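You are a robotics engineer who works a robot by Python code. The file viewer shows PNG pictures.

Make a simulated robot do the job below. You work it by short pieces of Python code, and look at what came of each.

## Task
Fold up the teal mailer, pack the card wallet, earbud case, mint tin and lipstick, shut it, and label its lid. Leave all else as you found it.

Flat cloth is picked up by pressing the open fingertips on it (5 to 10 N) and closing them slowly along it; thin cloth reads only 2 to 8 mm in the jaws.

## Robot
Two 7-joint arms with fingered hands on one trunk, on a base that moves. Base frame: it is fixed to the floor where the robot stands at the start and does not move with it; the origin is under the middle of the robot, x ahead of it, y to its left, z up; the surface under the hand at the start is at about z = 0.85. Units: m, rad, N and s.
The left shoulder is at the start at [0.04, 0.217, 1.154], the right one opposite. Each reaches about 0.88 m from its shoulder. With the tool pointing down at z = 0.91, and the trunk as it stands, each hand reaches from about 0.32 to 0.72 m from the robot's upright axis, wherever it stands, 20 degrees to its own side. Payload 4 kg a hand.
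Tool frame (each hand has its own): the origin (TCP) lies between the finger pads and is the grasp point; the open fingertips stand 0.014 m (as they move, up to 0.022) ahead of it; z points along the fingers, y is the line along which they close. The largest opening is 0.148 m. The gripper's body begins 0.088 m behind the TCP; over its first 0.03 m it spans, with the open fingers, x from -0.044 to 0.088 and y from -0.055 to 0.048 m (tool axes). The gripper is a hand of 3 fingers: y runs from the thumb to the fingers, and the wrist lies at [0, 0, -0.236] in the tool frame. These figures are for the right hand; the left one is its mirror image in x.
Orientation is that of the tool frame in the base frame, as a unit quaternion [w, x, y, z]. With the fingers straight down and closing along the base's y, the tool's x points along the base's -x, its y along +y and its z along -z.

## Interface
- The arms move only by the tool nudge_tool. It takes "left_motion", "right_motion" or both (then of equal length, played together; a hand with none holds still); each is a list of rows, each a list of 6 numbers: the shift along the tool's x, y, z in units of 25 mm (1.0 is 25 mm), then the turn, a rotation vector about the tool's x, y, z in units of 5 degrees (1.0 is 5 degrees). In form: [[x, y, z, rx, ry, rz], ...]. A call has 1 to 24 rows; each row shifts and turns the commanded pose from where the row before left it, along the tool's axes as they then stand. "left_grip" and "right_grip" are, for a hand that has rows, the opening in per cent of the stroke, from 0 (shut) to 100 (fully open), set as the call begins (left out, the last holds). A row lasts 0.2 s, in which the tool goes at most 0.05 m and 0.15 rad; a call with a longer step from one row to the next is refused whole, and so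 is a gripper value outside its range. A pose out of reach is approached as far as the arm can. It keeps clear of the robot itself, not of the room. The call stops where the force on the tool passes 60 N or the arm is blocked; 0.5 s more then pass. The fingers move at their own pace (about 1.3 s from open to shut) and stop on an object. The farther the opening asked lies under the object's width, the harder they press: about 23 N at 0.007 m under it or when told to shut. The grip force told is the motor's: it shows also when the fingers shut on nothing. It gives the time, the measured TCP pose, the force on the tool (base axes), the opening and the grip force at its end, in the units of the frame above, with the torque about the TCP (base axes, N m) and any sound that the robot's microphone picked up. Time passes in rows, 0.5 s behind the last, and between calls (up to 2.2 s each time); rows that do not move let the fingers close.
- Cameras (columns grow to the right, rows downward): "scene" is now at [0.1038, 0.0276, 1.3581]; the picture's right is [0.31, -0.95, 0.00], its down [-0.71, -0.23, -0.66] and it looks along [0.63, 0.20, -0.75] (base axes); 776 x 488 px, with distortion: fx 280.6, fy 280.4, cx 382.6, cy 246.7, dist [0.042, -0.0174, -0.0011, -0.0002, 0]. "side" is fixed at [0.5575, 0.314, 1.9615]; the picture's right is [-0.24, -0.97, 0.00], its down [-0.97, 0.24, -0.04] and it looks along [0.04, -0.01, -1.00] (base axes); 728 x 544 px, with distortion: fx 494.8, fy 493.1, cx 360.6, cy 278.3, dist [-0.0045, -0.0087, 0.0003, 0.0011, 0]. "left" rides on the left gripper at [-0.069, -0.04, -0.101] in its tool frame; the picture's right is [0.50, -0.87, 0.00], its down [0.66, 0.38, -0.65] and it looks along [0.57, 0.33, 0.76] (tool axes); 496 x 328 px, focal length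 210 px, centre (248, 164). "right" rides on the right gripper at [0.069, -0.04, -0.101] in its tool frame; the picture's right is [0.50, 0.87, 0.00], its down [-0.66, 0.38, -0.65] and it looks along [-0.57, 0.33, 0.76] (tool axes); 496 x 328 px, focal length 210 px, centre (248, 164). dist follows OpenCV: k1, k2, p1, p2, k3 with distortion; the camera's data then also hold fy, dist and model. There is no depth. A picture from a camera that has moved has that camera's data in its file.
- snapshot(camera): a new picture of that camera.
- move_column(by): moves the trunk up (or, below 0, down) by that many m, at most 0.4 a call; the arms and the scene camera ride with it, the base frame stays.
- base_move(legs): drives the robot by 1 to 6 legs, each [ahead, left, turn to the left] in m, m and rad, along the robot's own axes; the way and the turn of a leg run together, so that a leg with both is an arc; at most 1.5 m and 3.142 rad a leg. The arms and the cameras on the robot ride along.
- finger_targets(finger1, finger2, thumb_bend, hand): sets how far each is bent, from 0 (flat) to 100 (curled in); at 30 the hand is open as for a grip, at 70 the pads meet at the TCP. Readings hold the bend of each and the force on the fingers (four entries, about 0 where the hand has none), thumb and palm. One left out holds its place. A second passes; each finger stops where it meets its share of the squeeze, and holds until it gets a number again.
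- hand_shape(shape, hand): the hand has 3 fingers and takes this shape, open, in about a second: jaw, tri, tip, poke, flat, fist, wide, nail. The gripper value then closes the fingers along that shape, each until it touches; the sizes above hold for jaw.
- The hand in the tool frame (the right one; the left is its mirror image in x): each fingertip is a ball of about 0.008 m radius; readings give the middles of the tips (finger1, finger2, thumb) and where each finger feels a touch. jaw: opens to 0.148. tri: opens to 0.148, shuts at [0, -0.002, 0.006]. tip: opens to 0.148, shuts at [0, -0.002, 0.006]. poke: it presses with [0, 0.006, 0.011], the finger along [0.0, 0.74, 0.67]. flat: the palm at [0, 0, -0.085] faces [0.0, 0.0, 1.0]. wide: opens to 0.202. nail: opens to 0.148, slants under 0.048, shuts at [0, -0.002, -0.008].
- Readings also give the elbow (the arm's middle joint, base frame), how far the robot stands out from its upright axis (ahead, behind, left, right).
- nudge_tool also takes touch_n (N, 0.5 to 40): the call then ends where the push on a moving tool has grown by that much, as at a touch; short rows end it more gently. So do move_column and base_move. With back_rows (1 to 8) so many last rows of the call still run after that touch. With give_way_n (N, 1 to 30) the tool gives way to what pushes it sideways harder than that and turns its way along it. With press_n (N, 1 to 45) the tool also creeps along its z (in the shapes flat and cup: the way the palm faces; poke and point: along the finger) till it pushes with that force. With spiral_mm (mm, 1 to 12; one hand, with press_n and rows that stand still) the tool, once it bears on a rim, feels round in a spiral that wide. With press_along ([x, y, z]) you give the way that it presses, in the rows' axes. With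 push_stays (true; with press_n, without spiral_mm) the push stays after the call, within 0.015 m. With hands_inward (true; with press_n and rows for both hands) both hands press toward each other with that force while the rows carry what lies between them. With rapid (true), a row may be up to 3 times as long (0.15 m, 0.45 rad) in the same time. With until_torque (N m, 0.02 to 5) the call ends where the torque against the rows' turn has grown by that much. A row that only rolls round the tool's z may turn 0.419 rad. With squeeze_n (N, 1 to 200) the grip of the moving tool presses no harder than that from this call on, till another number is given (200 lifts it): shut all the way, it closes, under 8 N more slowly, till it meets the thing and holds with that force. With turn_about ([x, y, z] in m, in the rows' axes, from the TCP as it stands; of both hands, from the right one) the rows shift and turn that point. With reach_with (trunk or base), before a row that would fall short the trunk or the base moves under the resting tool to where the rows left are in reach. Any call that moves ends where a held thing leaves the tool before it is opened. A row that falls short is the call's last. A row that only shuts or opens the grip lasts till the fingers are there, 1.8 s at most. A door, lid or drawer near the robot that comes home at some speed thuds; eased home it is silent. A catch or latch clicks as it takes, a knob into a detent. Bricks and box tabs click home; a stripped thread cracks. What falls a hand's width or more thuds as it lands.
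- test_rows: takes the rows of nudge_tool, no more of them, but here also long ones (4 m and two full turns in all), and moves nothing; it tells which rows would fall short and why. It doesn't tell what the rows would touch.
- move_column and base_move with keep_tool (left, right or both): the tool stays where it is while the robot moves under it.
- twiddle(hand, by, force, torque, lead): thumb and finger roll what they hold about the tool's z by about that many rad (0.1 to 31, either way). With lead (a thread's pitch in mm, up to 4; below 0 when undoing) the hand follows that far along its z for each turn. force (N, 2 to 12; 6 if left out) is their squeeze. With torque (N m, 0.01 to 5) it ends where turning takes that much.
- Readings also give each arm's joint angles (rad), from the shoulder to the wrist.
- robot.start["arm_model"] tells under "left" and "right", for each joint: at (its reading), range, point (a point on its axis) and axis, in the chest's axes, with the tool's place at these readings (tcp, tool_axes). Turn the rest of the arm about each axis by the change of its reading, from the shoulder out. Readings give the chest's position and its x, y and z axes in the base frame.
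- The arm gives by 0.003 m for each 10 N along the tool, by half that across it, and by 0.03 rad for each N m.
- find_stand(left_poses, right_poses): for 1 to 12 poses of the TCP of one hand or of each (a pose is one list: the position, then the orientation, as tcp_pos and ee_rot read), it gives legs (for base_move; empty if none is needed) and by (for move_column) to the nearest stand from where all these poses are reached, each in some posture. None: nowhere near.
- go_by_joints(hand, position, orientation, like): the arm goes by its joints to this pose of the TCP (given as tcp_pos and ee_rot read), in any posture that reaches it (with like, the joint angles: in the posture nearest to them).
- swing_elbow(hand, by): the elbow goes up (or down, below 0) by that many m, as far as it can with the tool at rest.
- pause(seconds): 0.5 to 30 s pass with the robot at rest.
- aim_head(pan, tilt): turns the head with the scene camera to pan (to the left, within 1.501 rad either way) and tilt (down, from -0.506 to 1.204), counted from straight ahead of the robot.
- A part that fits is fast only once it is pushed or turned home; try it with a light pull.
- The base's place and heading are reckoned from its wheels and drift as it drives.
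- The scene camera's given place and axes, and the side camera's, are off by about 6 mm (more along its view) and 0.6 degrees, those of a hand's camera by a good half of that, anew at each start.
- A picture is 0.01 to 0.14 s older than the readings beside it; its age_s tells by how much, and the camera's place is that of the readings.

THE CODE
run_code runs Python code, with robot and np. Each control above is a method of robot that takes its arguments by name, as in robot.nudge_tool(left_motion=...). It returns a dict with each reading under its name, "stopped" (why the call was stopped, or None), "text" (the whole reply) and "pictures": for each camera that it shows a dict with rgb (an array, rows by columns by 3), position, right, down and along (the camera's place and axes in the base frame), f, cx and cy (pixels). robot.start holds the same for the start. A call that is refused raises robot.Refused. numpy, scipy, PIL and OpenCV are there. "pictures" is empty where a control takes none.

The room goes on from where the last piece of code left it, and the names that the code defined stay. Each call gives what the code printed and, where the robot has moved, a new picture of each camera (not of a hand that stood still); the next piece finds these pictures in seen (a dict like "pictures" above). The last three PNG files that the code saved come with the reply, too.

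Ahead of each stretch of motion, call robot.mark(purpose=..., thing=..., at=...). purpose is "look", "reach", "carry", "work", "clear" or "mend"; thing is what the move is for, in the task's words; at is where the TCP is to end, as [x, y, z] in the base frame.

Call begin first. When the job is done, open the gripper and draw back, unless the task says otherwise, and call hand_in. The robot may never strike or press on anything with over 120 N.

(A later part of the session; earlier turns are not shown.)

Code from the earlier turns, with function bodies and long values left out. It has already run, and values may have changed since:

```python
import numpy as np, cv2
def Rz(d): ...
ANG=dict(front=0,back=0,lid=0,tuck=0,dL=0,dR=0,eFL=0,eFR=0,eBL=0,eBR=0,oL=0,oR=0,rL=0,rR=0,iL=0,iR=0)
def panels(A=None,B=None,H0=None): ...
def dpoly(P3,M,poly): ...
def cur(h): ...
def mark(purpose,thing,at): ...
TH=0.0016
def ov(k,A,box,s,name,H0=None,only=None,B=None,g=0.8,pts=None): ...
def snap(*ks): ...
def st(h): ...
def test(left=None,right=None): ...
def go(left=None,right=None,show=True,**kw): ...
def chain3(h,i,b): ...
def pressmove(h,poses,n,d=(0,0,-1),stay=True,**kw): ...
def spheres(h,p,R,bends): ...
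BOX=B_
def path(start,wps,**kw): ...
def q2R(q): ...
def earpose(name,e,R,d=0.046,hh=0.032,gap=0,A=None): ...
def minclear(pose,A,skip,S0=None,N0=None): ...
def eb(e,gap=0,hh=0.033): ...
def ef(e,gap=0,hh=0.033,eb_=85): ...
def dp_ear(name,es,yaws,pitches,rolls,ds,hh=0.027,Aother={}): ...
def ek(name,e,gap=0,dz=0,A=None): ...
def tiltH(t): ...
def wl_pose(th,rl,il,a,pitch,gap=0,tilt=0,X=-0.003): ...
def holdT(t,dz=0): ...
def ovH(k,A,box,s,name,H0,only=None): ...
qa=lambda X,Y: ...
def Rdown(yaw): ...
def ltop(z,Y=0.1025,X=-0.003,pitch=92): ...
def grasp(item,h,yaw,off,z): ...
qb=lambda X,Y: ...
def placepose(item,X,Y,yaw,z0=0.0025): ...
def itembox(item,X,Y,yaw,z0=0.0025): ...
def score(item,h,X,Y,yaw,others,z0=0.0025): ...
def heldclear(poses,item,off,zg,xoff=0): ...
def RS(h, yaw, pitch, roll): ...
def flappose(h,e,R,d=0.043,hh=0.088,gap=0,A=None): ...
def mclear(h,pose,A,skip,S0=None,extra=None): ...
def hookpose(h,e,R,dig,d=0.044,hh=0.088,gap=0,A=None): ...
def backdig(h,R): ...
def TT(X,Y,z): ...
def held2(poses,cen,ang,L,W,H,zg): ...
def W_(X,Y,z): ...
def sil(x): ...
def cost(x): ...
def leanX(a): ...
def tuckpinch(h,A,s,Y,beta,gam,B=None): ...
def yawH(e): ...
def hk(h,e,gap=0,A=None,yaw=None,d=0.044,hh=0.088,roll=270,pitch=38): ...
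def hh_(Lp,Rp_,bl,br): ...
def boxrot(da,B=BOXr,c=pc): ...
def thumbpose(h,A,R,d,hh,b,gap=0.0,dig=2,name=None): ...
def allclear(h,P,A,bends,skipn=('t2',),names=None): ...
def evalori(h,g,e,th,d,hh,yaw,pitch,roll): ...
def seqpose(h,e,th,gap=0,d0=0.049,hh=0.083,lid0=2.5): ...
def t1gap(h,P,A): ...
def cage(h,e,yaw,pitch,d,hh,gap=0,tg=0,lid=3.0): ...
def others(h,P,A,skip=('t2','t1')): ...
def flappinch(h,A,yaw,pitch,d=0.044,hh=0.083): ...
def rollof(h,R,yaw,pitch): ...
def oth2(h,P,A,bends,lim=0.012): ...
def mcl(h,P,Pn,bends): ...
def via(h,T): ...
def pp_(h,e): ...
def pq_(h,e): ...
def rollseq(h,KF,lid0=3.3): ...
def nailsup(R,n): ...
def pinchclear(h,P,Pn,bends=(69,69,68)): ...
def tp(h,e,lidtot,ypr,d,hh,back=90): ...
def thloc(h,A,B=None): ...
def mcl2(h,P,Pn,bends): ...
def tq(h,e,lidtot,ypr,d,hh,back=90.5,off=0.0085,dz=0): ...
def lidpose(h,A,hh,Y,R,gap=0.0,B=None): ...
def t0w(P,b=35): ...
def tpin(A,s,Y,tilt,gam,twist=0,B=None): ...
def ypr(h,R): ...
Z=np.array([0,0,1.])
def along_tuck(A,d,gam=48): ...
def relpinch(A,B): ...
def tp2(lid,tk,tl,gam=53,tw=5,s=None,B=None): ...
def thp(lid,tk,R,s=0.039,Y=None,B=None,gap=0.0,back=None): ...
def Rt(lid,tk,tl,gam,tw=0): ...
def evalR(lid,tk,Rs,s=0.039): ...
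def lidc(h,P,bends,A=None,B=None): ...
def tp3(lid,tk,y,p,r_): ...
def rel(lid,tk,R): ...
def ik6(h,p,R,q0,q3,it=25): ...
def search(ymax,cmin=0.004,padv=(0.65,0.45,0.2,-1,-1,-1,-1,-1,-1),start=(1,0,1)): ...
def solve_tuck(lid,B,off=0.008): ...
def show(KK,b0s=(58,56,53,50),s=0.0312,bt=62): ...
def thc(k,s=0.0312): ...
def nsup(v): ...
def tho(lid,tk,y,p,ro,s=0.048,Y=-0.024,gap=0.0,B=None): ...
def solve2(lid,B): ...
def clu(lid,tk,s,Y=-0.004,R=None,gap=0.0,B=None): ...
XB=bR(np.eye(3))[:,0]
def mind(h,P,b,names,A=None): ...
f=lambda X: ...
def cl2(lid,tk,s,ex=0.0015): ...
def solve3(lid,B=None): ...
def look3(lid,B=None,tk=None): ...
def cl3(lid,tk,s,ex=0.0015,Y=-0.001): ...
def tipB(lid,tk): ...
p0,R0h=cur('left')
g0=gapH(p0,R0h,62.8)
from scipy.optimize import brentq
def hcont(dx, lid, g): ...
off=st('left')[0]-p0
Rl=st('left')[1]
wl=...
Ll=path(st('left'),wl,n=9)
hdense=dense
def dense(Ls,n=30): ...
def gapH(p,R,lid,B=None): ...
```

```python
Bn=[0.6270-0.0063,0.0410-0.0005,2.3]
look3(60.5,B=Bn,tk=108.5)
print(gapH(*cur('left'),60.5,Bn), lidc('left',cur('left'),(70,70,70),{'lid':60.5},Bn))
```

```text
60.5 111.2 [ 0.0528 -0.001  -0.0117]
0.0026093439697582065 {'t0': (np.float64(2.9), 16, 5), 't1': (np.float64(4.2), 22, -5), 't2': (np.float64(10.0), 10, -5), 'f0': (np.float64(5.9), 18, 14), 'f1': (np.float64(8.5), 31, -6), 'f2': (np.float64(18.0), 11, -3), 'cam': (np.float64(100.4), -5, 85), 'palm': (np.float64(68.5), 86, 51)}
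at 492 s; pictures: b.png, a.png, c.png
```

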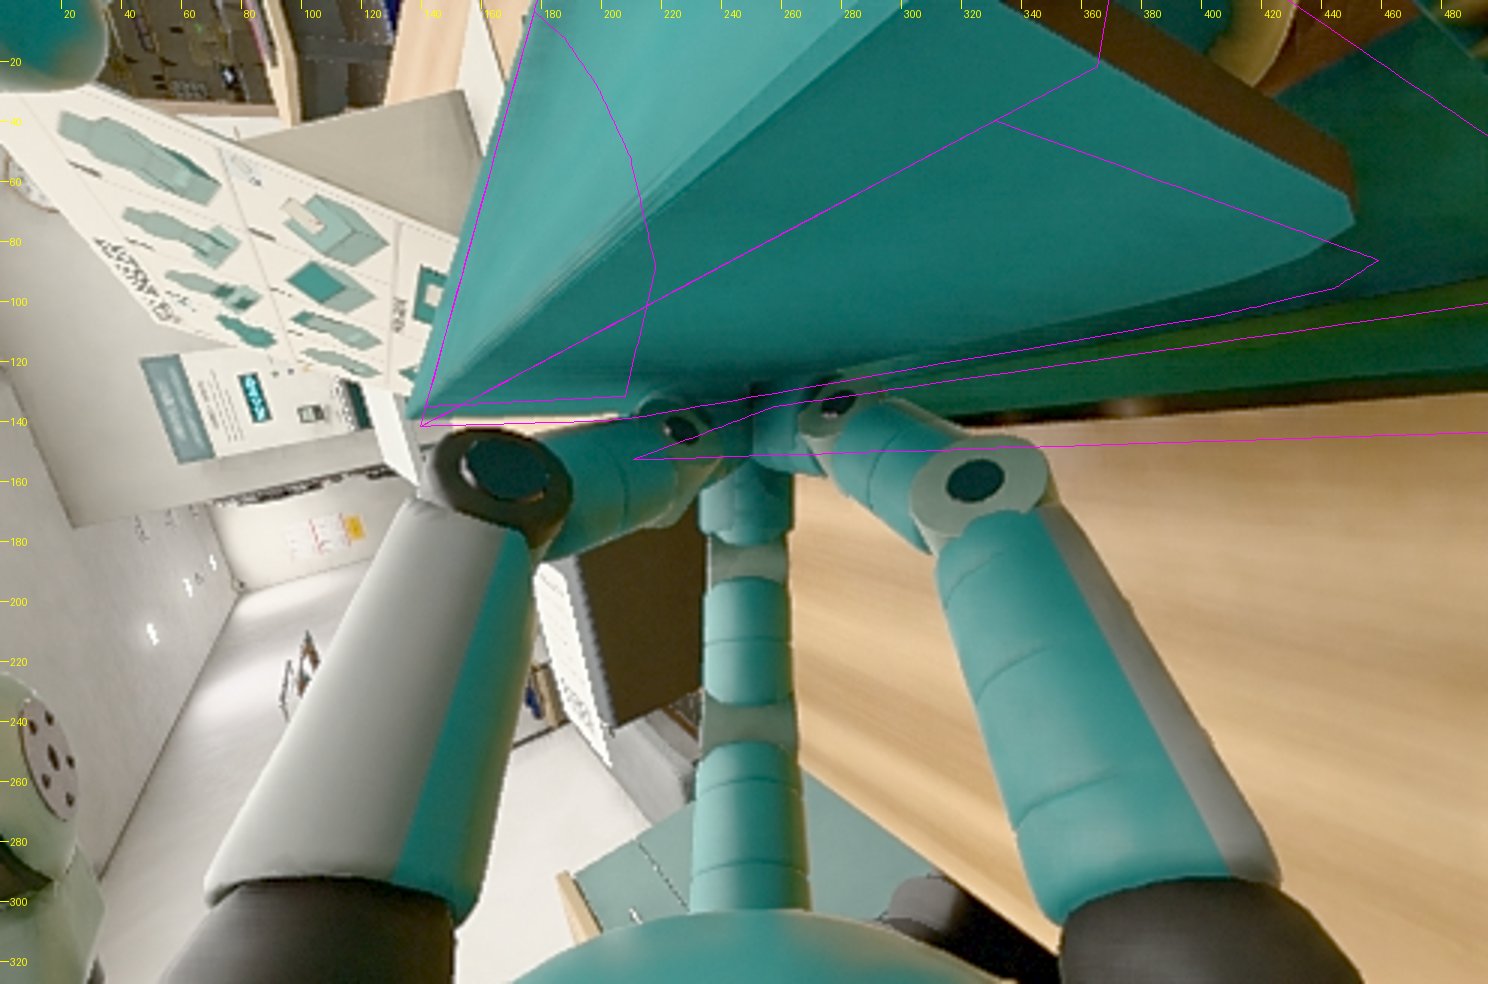

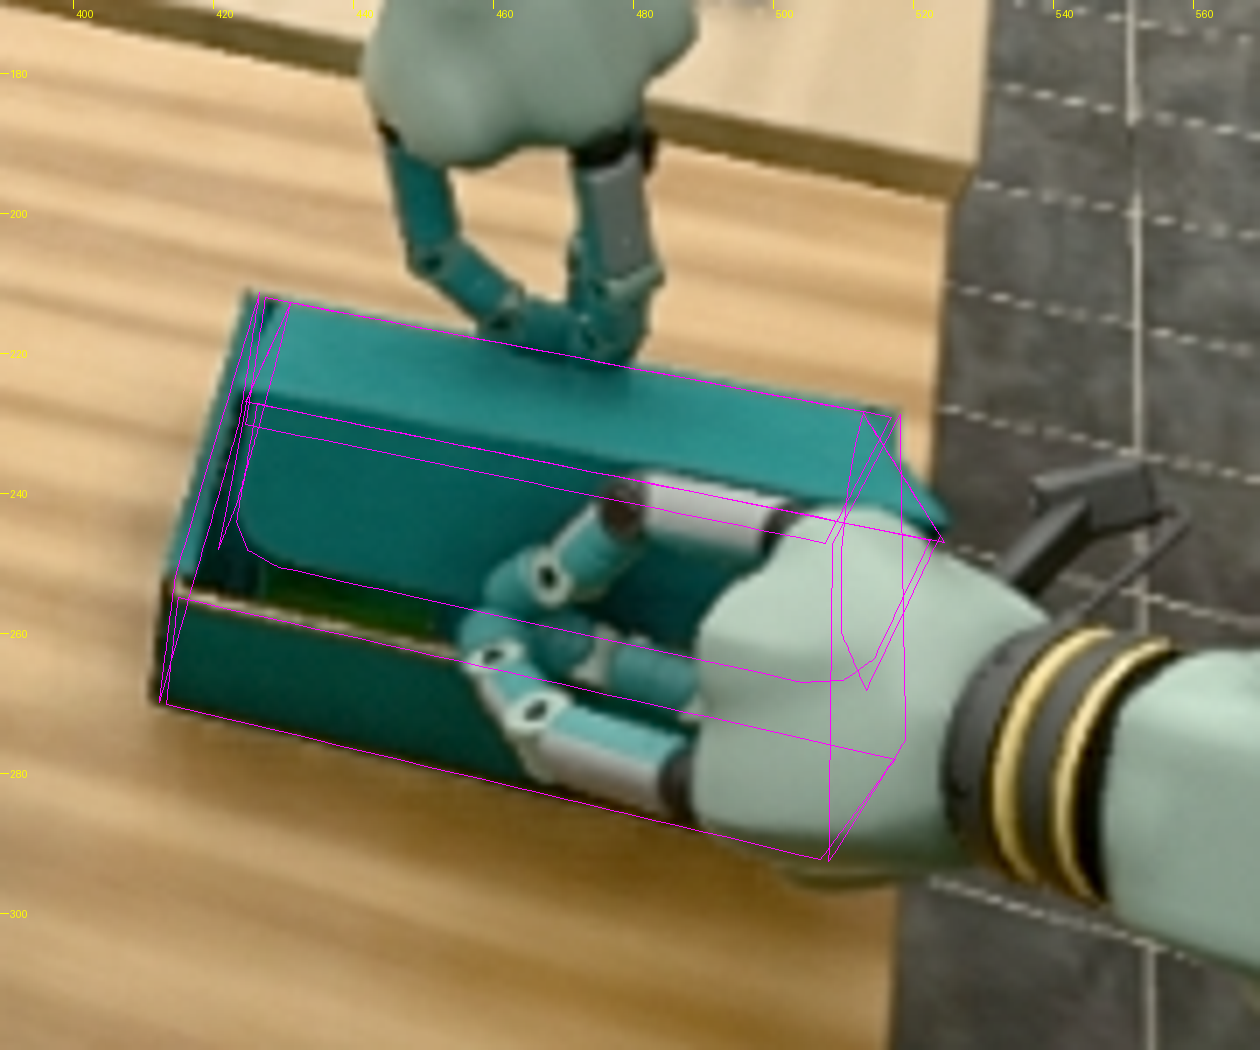

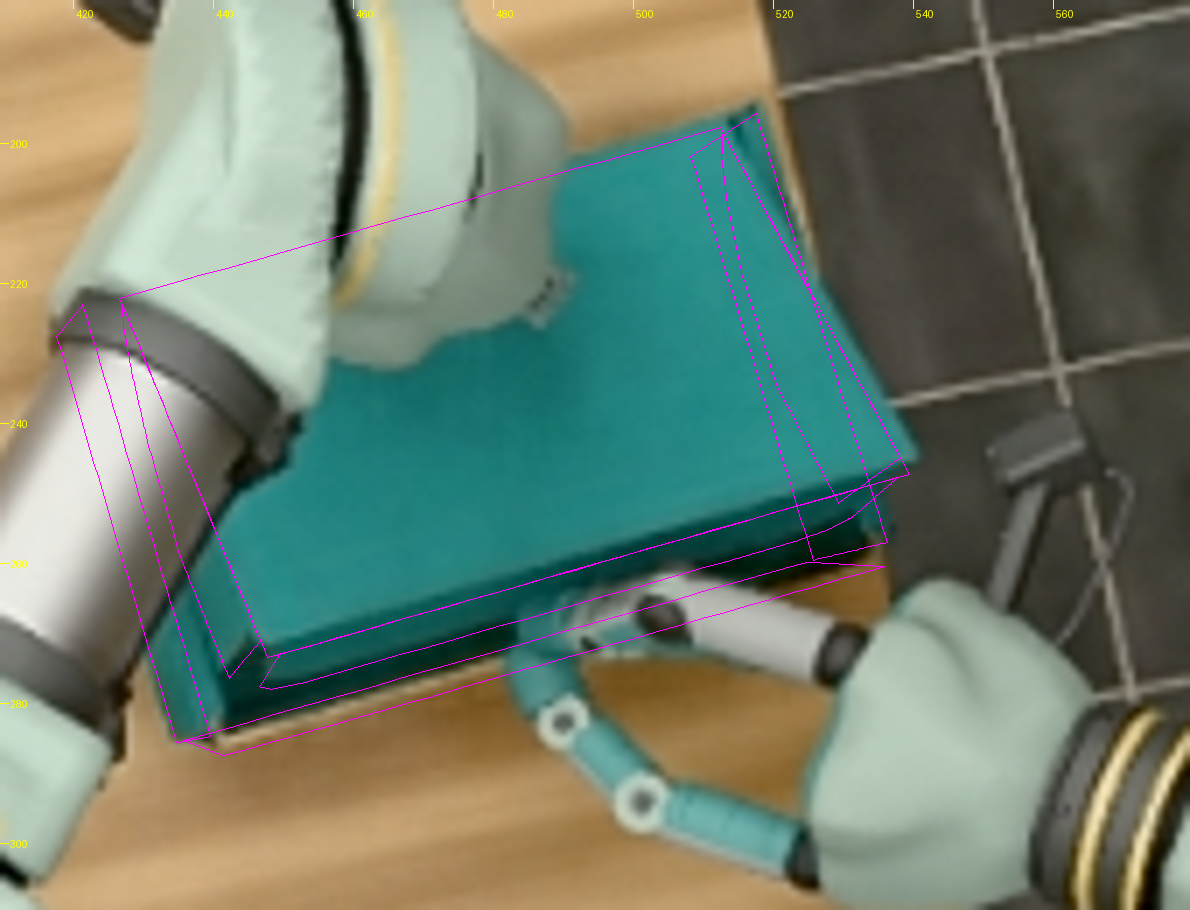

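```python
BOX[:]=[0.6210,0.0410,2.8]; ANG['lid']=59.3; ANG['tuck']=109
XB=Rz(BOX[2])[:,0]; YB=Rz(BOX[2])[:,1]
def lidpt(lid,h,Y=0.0):
    M=panels({'lid':lid})['lid'][0]; return M[:3,3]+M[:3,0]*h+M[:3,1]*Y, -M[:3,2]
print(lidc('left',cur('left'),(70,70,70)), gapH(*cur('left'),59.3))
h0=0.016; c0,n0=lidpt(59.3,h0); pc,Rl=st('left'); rr=0.011
def hp(lid,h): c,n=lidpt(lid,h); return (pc+(c+rr*n)-(c0+rr*n0),Rl)
wl=[hp(59.3,0.03),hp(59.6,0.045),hp(61,0.062),hp(63,0.08)]
Ll=path(st('left'),wl,n=14)
print(n0,[np.round(w[0],4) for w in wl],test(Ll))
S1,_=spheres('left',*wl[-1],(70,70,70)); S2,_=spheres('right',*cur('right'),(70,70,70))
print('hand-hand',(np.linalg.norm(S1[:,None,:3]-S2[None,:,:3],axis=2)-S1[:,None,3]-S2[None,:,3]).min())
mark('work','teal mailer lid',wl[-1][0])
r=pressmove('left',Ll,4.2,d=-n0,stay=False)
for l in (61,63,65,67): print(l,gapH(*cur('left'),l))
look3(63,tk=108)
```

```text
{'t0': (np.float64(2.4), 16, 4), 't1': (np.float64(3.6), 23, -6), 't2': (np.float64(9.6), 11, -6), 'f0': (np.float64(5.4), 19, 13), 'f1': (np.float64(7.6), 32, -7), 'f2': (np.float64(17.6), 12, -4), 'cam': (np.float64(100.7), -3, 84), 'palm': (np.float64(66.8), 88, 50)} 0.002137573899143524
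[0.4949 0.0242 0.8686] [array([0.6669, 0.0433, 0.9491]), array([0.6537, 0.0427, 0.9564]), array([0.6379, 0.0419, 0.9635]), array([0.6204, 0.041 , 0.9696])] True
hand-hand 0.026759450295492544
t 495.3 stopped: None
  left p [0.6224, 0.0414, 0.9735] F [4.5, 0.4, 2.6] T [-0.01, -0.06, 0.04] gap 0.0001 bend [71.0, 70.0, 70.0] ff [0.0, 0.0, 0.0, 0.0, 0.0, 0.0] q [ 1.65  0.28 -1.66  1.32 -1.68  1.41  0.18]
  ( right [0.5468, 0.0372, 0.9367] F [-2.4, 0.6, -1.4] )
   left miss mm [2.  0.4 3.9] deg [-0.2 -0.   0.2] elbow [0.448, 0.3496, 1.206]
61 0.0023527097656759395
63 0.00520298665219506
65 0.008035228379703798
67 0.0108459842979305
63 110.9 [ 0.0474 -0.0007 -0.0121]
at 495 s; pictures: scene, left, side, b.png, a.png, c.png
```

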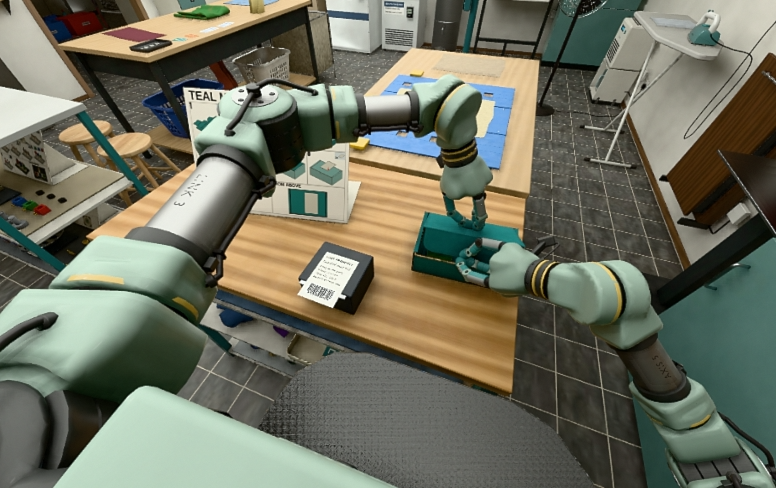

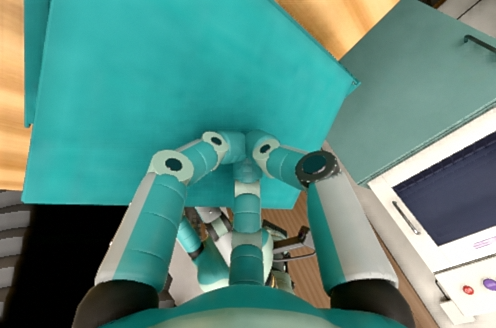

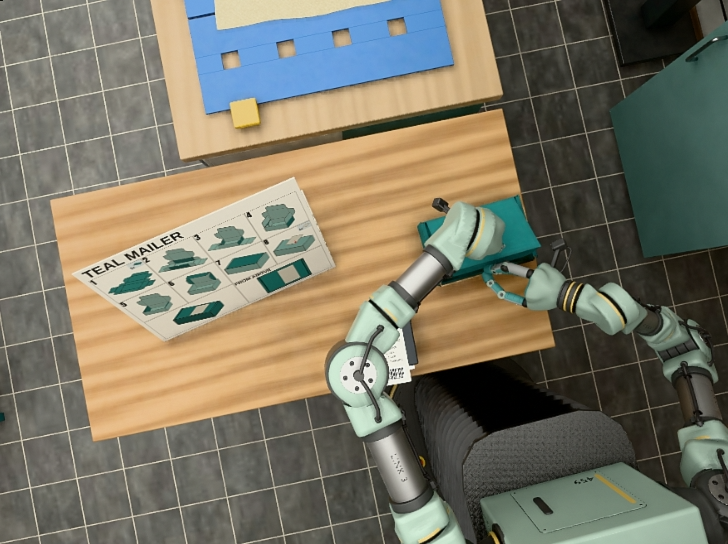

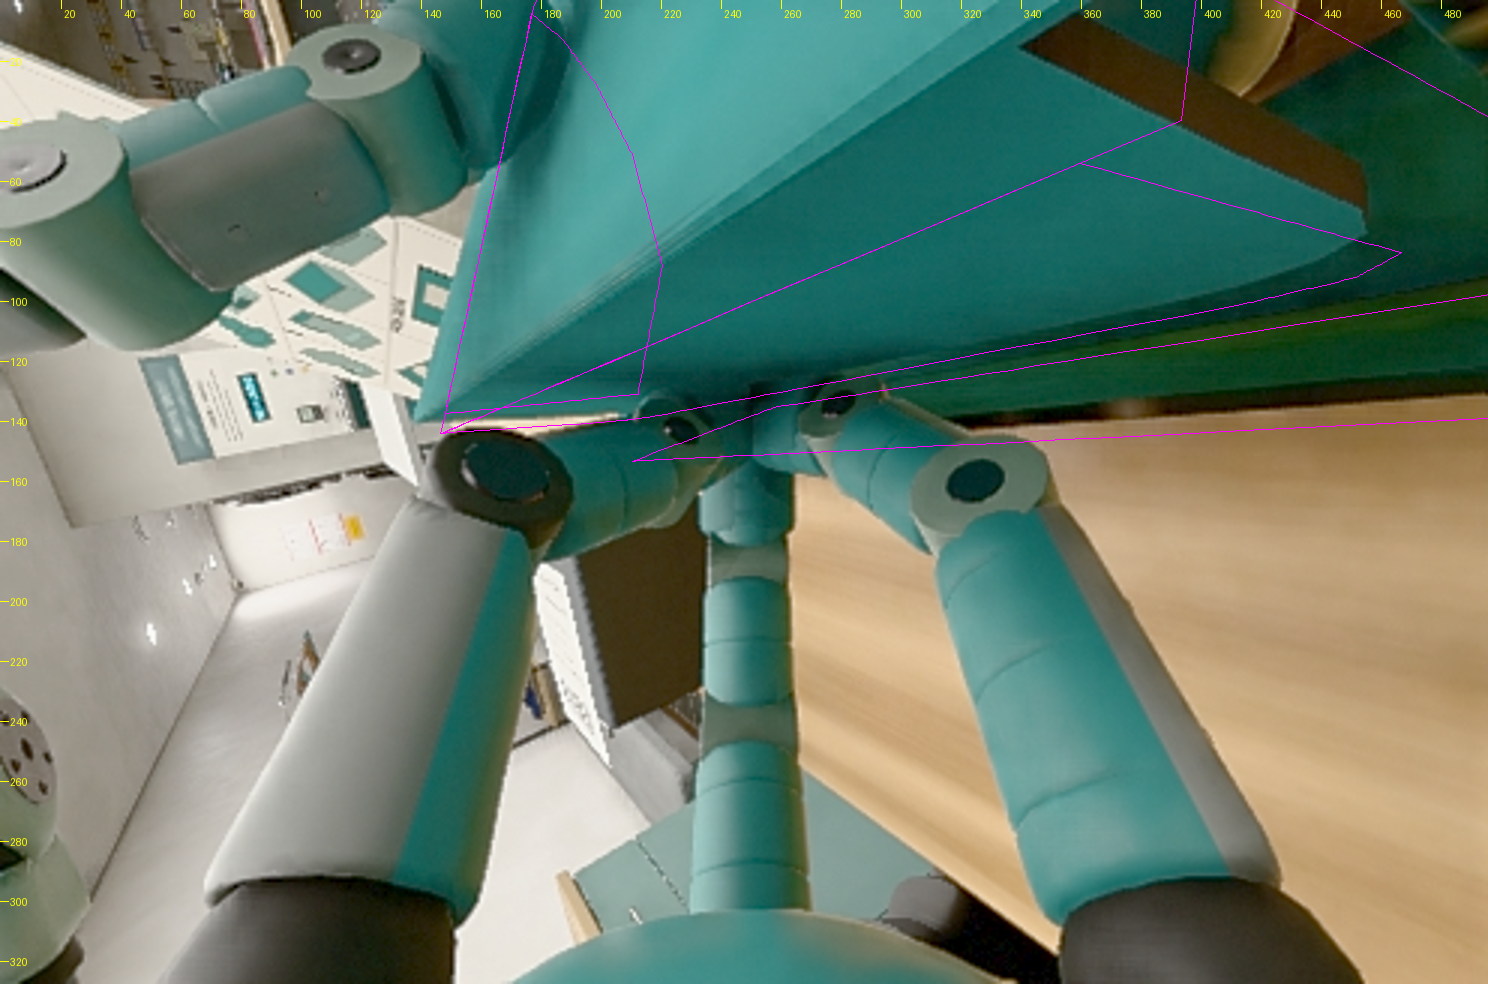

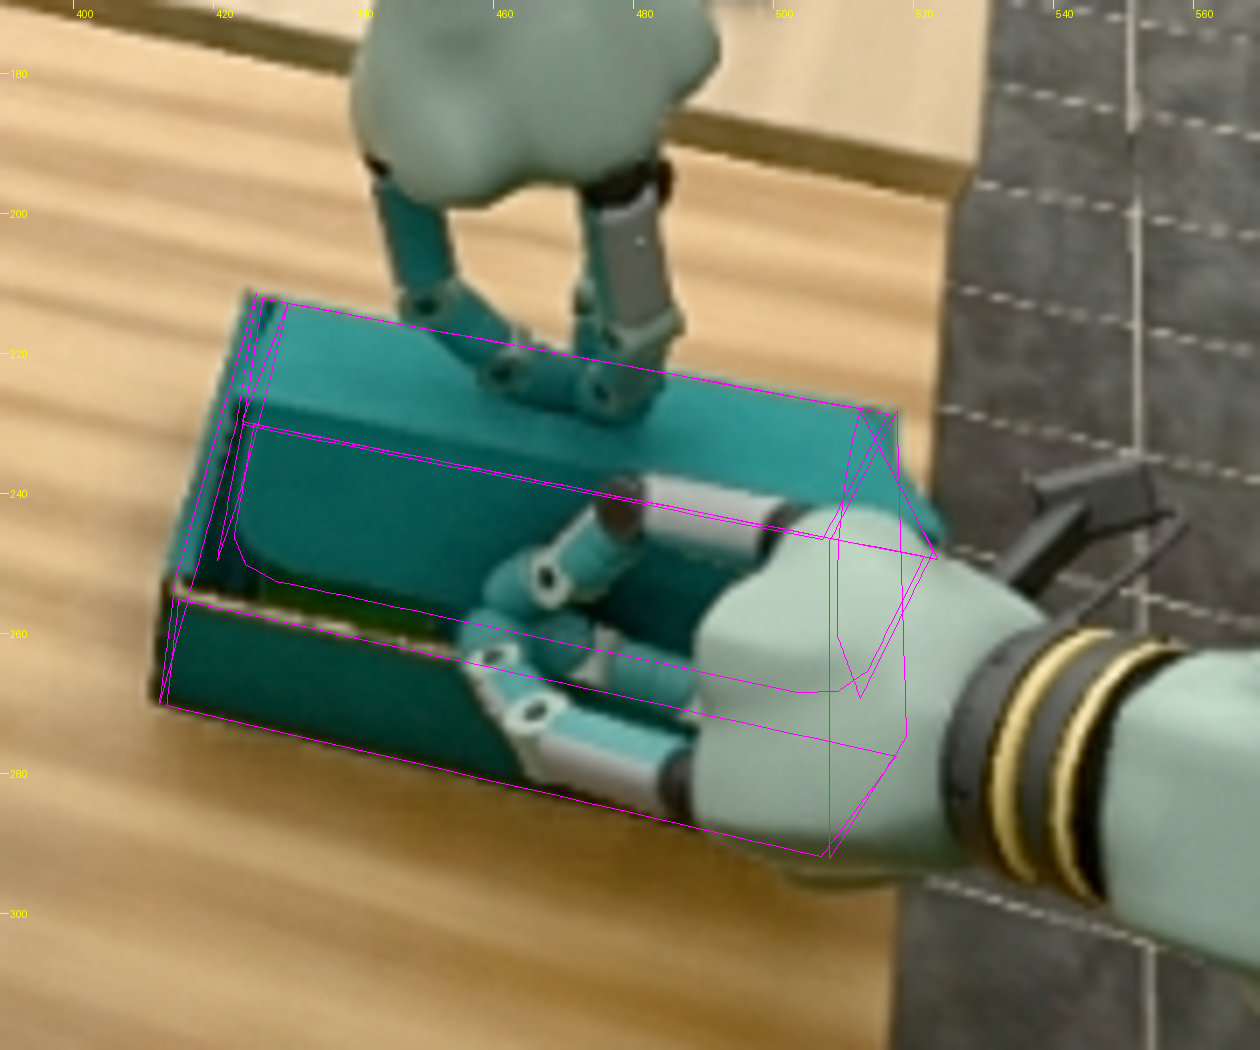

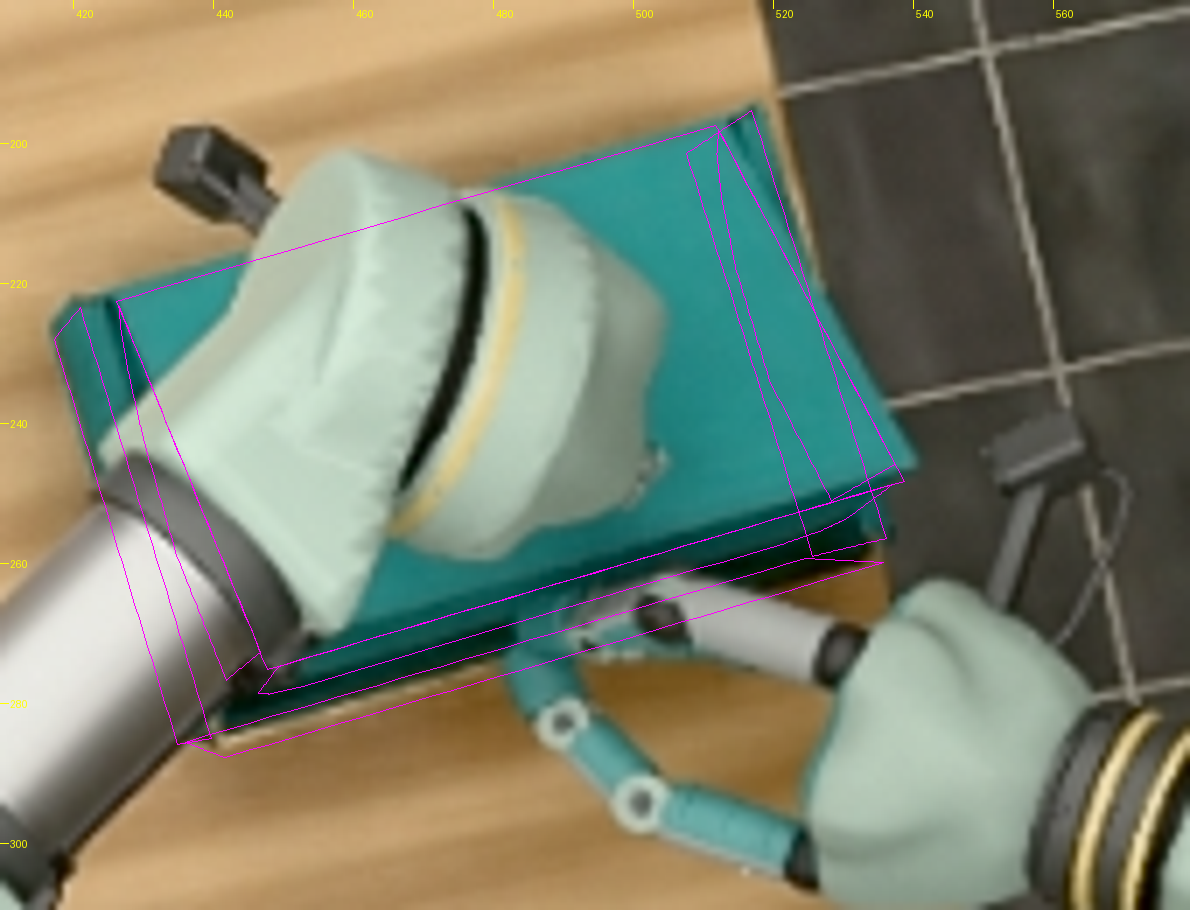

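```python
ANG['lid']=60.3
print(lidc('left',cur('left'),(70,70,70)))
h0=0.0795; c0,n0=lidpt(60.3,h0); pc,Rl=st('left')
wl=[hp(63,h0+0.0005),hp(66,h0+0.001),hp(68.5,h0+0.001),hp(71,h0+0.001)]
Ll=path(st('left'),wl,n=9)
pr,Rr0=st('right')
u=np.array([np.linalg.norm(p[0]-pc) for p in Ll]); lidu=60.3+10.7*u/u[-1]
Rr=[(pr-XB*np.interp(l,[60.3,64,67,71],[0,0.002,0.004,0.0075]),Rr0) for l in lidu]
print(np.round(lidu,1),test(Ll,Rr))
S1,_=spheres('left',*Ll[-1],(70,70,70)); S2,_=spheres('right',*Rr[-1],(70,70,70))
print('hand-hand',(np.linalg.norm(S1[:,None,:3]-S2[None,:,:3],axis=2)-S1[:,None,3]-S2[None,:,3]).min())
mark('work','teal mailer lid',wl[-1][0])
r=go(left=Ll,right=Rr)
for l in (67,69,70,71): print(l,gapH(*cur('left'),l))
look3(70)
```

```text
{'t0': (np.float64(1.7), 82, 5), 't1': (np.float64(2.9), 89, -5), 't2': (np.float64(8.7), 77, -5), 'f0': (np.float64(4.6), 84, 14), 'f1': (np.float64(7.2), 97, -6), 'f2': (np.float64(16.7), 78, -3), 'cam': (np.float64(99.1), 61, 85), 'palm': (np.float64(67.1), 152, 52)}
[60.9 62.1 63.5 65.  66.4 67.8 69.2 70.4 71. ] True
hand-hand 0.022121012585718115
t 497.5 stopped: None
  left p [0.6134, 0.0407, 0.9614] F [2.0, 1.1, 4.5] T [0.02, 0.02, 0.03] gap 0.0001 bend [71.0, 70.0, 70.0] ff [0.0, 0.0, 0.0, 0.1, 0.0, 0.1] q [ 1.63  0.3  -1.66  1.37 -1.7   1.39  0.22]
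  right p [0.5419, 0.0387, 0.936] F [-0.2, 0.2, 0.1] T [0.03, -0.01, 0.01] gap 0.0 bend [71.0, 71.0, 70.0] ff [0.1, 0.1, 0.1, 0.1, 0.0, 0.0] q [ 0.58  0.52 -0.66  2.22 -2.76  1.45  0.08]
   left miss mm [0.1 0.2 1.7] deg [-0.2 -0.1  0.2] elbow [0.4458, 0.3545, 1.2012]
   right miss mm [ 0.7  0.6 -0.8] deg [0.1 0.1 0.1] elbow [0.2997, -0.3222, 0.922]
67 -0.003745877222317485
69 -0.0008176821013311134
70 0.0006426255098649205
71 0.002099813118108113
70 104.2 [ 0.0328  0.0011 -0.0121]
at 498 s; pictures: scene, right, left, side, b.png, a.png, c.png
```

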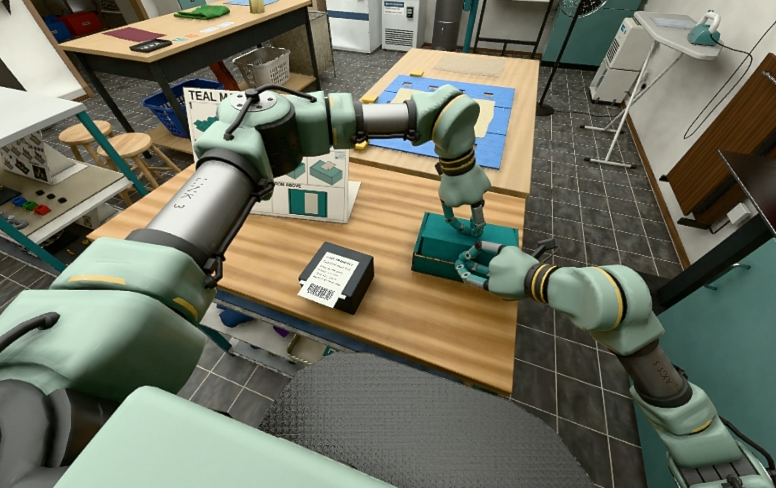

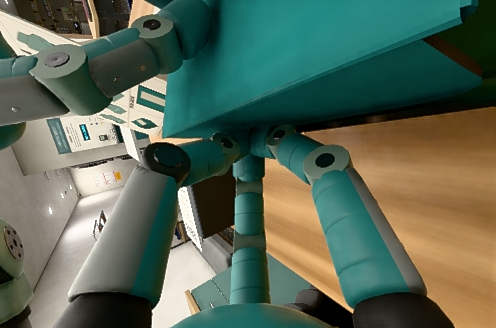

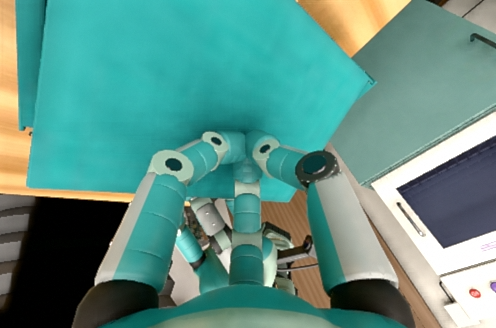

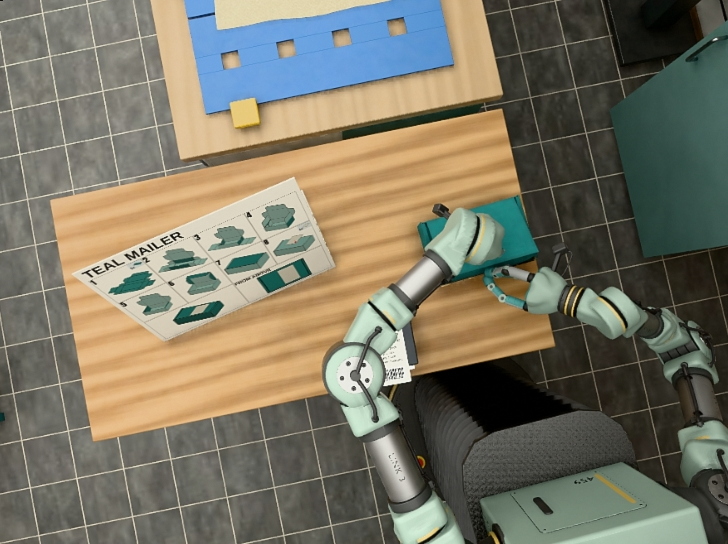

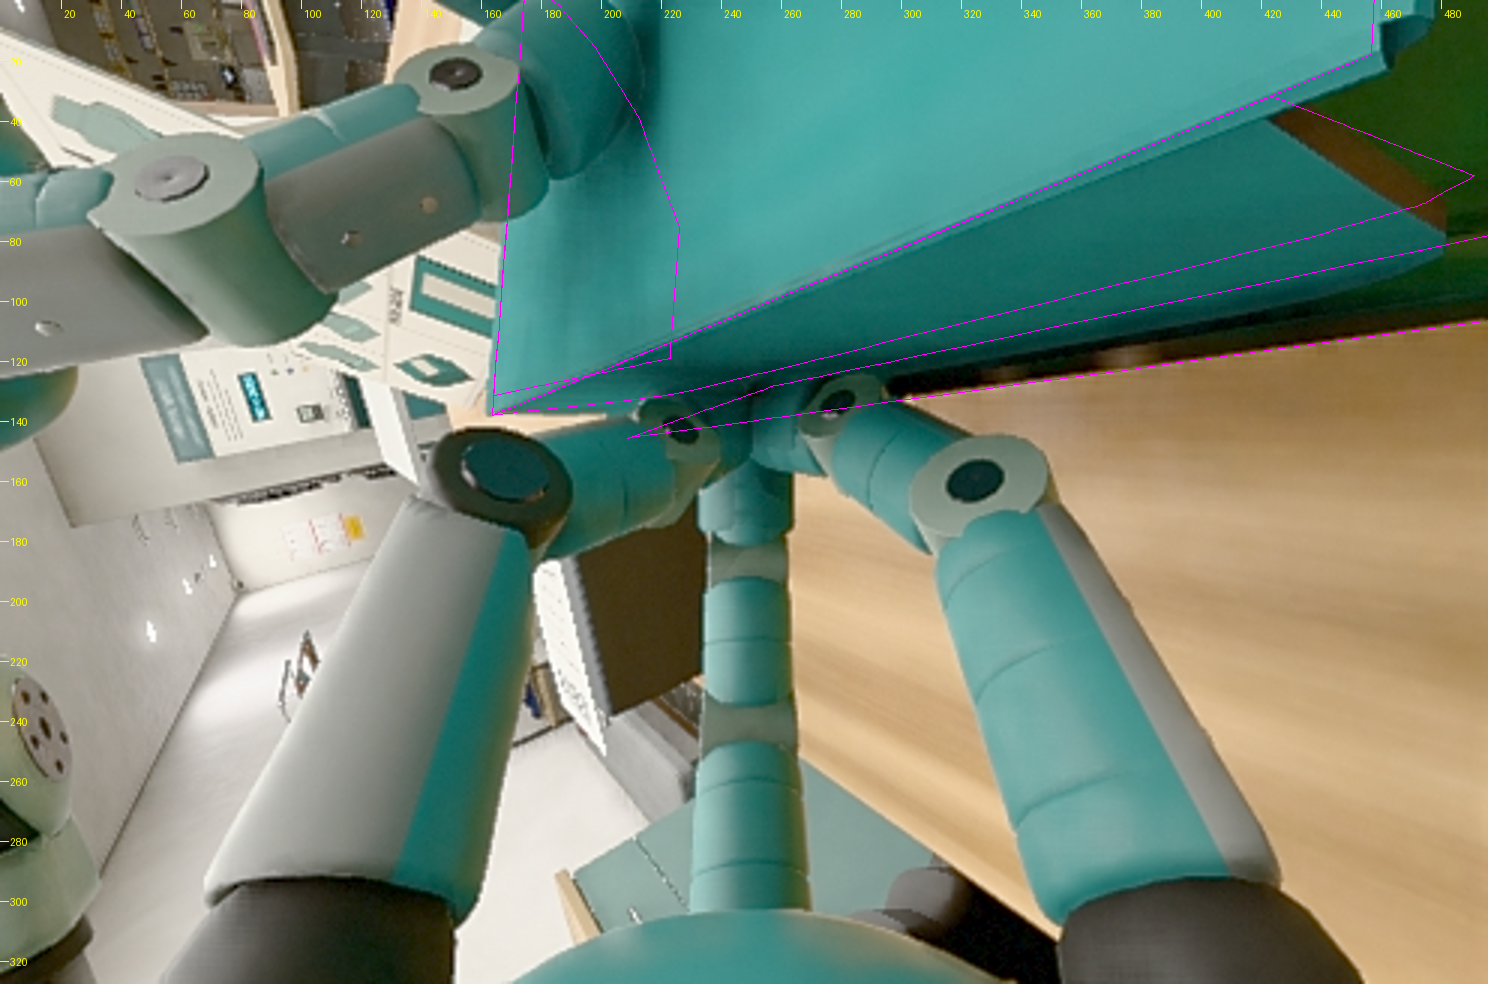

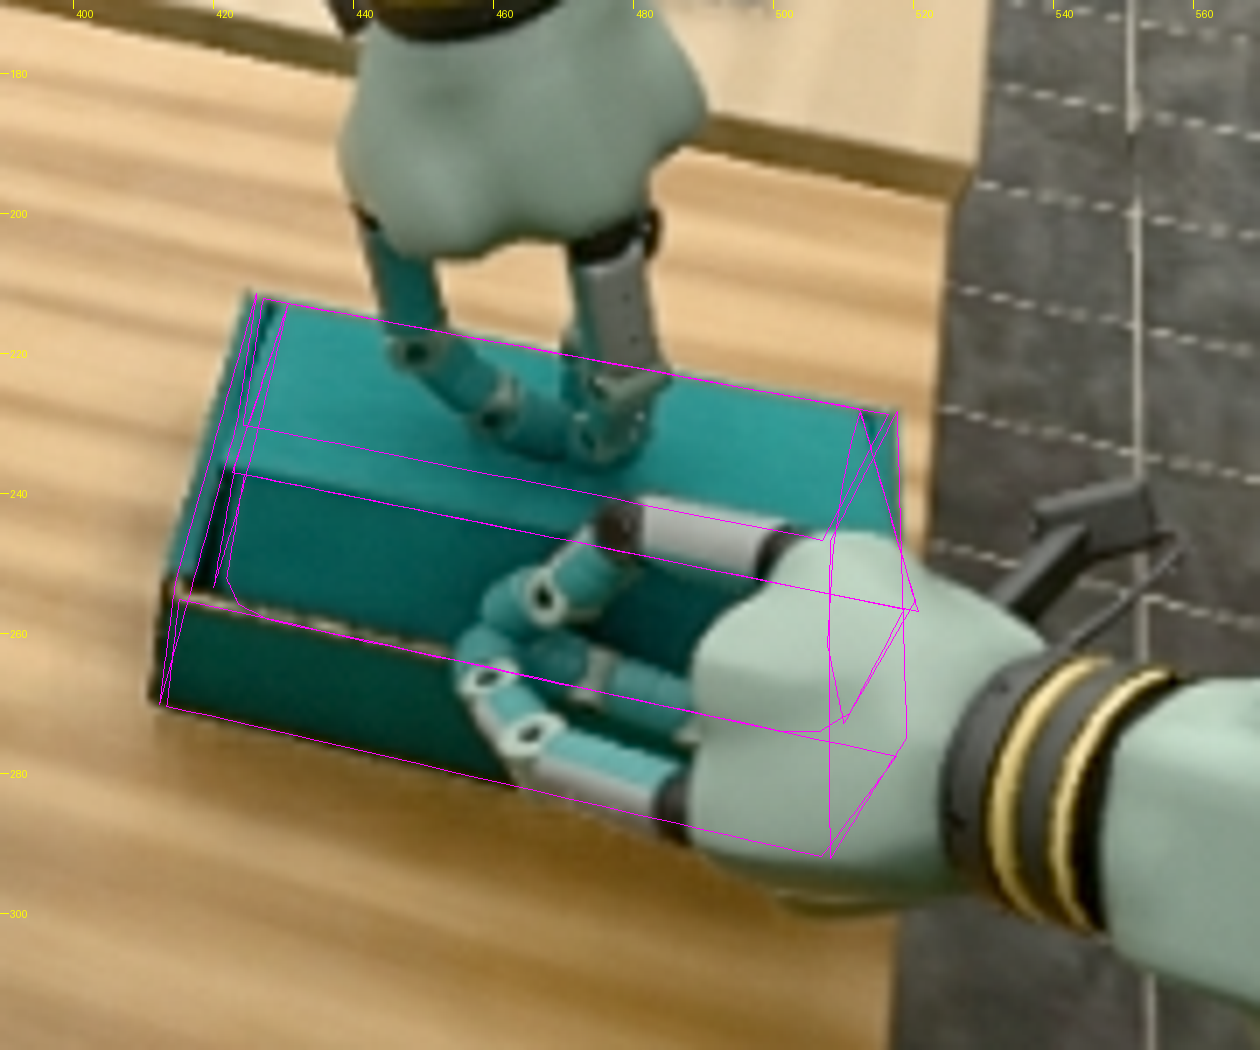

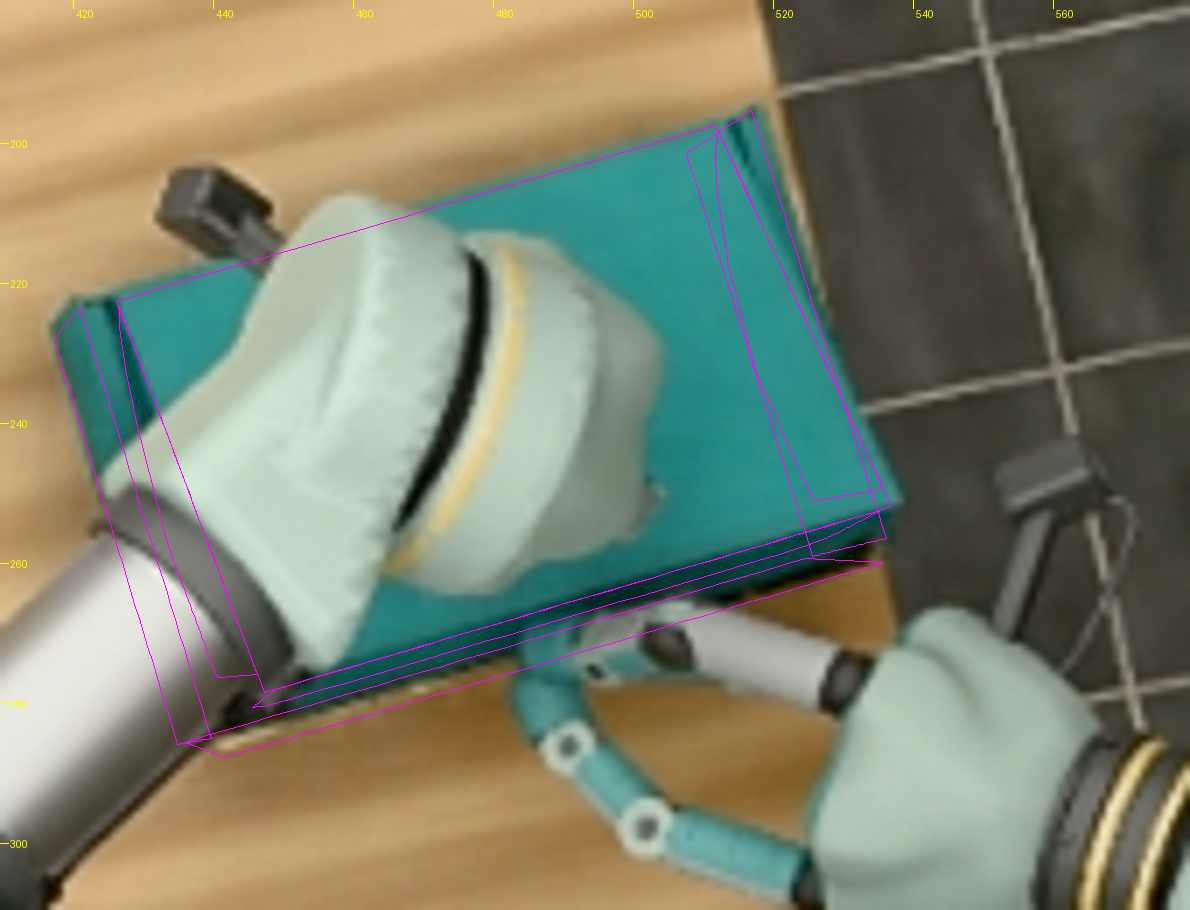

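```python
ANG['lid']=70.5; ANG['tuck']=97
print(lidc('left',cur('left'),(70,70,70)))
h0=0.081; c0,n0=lidpt(70.5,h0); pc,Rl=st('left')
wl=[hp(l,h0) for l in (71,74,78,82)]
pr,Rr0=st('right')
Rr=path(st('right'),[(pr-0.02*XB+0.003*Z,Rr0),(pr-0.05*XB+0.006*Z,Rr0)],n=8)
Ll=[st('left')]+path(st('left'),wl,n=7)
print(test(Ll,Rr))
mark('work','teal mailer lid',wl[-1][0])
r=go(left=Ll,right=Rr)
for l in (79,80,81,82): print(l,gapH(*cur('left'),l))
def look4(lid,tk=91):
    snap('right','scene','side'); A3={'lid':lid,'tuck':tk}
    ov('right',A3,(0,0,496,328),3,'b.png',g=0.6,only=['lid','front','oR'])
    ov('scene',A3,(390,170,570,320),7,'a.png',only=['lid','front','oR','oL'])
    ov('side',A3,(410,180,580,310),7,'c.png',only=['lid','front','oR','oL'])
look4(81)
```

```text
{'t0': (np.float64(1.7), 83, 4), 't1': (np.float64(4.1), 90, -6), 't2': (np.float64(7.7), 77, -5), 'f0': (np.float64(5.0), 85, 14), 'f1': (np.float64(9.8), 98, -7), 'f2': (np.float64(15.8), 77, -4), 'cam': (np.float64(93.8), 43, 85), 'palm': (np.float64(77.0), 128, 62)}
True
t 499.7 stopped: None
  left p [0.6082, 0.0392, 0.9456] F [0.9, 0.0, 3.0] T [-0.01, 0.0, -0.01] gap 0.0001 bend [71.0, 70.0, 70.0] ff [0.0, 0.0, 0.0, 0.1, 0.0, 0.1] q [ 1.6   0.3  -1.67  1.4  -1.71  1.36  0.25]
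  right p [0.4894, 0.0356, 0.9422] F [-0.1, -0.4, 0.3] T [-0.01, 0.0, -0.04] gap 0.0 bend [71.0, 71.0, 70.0] ff [0.0, 0.0, 0.0, 0.0, 0.1, 0.0] q [ 0.54  0.56 -0.68  2.41 -2.85  1.54  0.17]
   left miss mm [ 0.3 -1.1  1.1] deg [-0.1  0.2  0.1] elbow [0.4459, 0.3571, 1.1886]
   right miss mm [-1.3 -0.4 -0.6] deg [0.1 0.1 0. ] elbow [0.2829, -0.3359, 0.9182]
79 -0.0028741173764148848
80 -0.0014192003762796813
81 3.322467304096193e-05
82 0.0014827153488070522
at 500 s; pictures: scene, right, left, side, b.png, a.png, c.png
```

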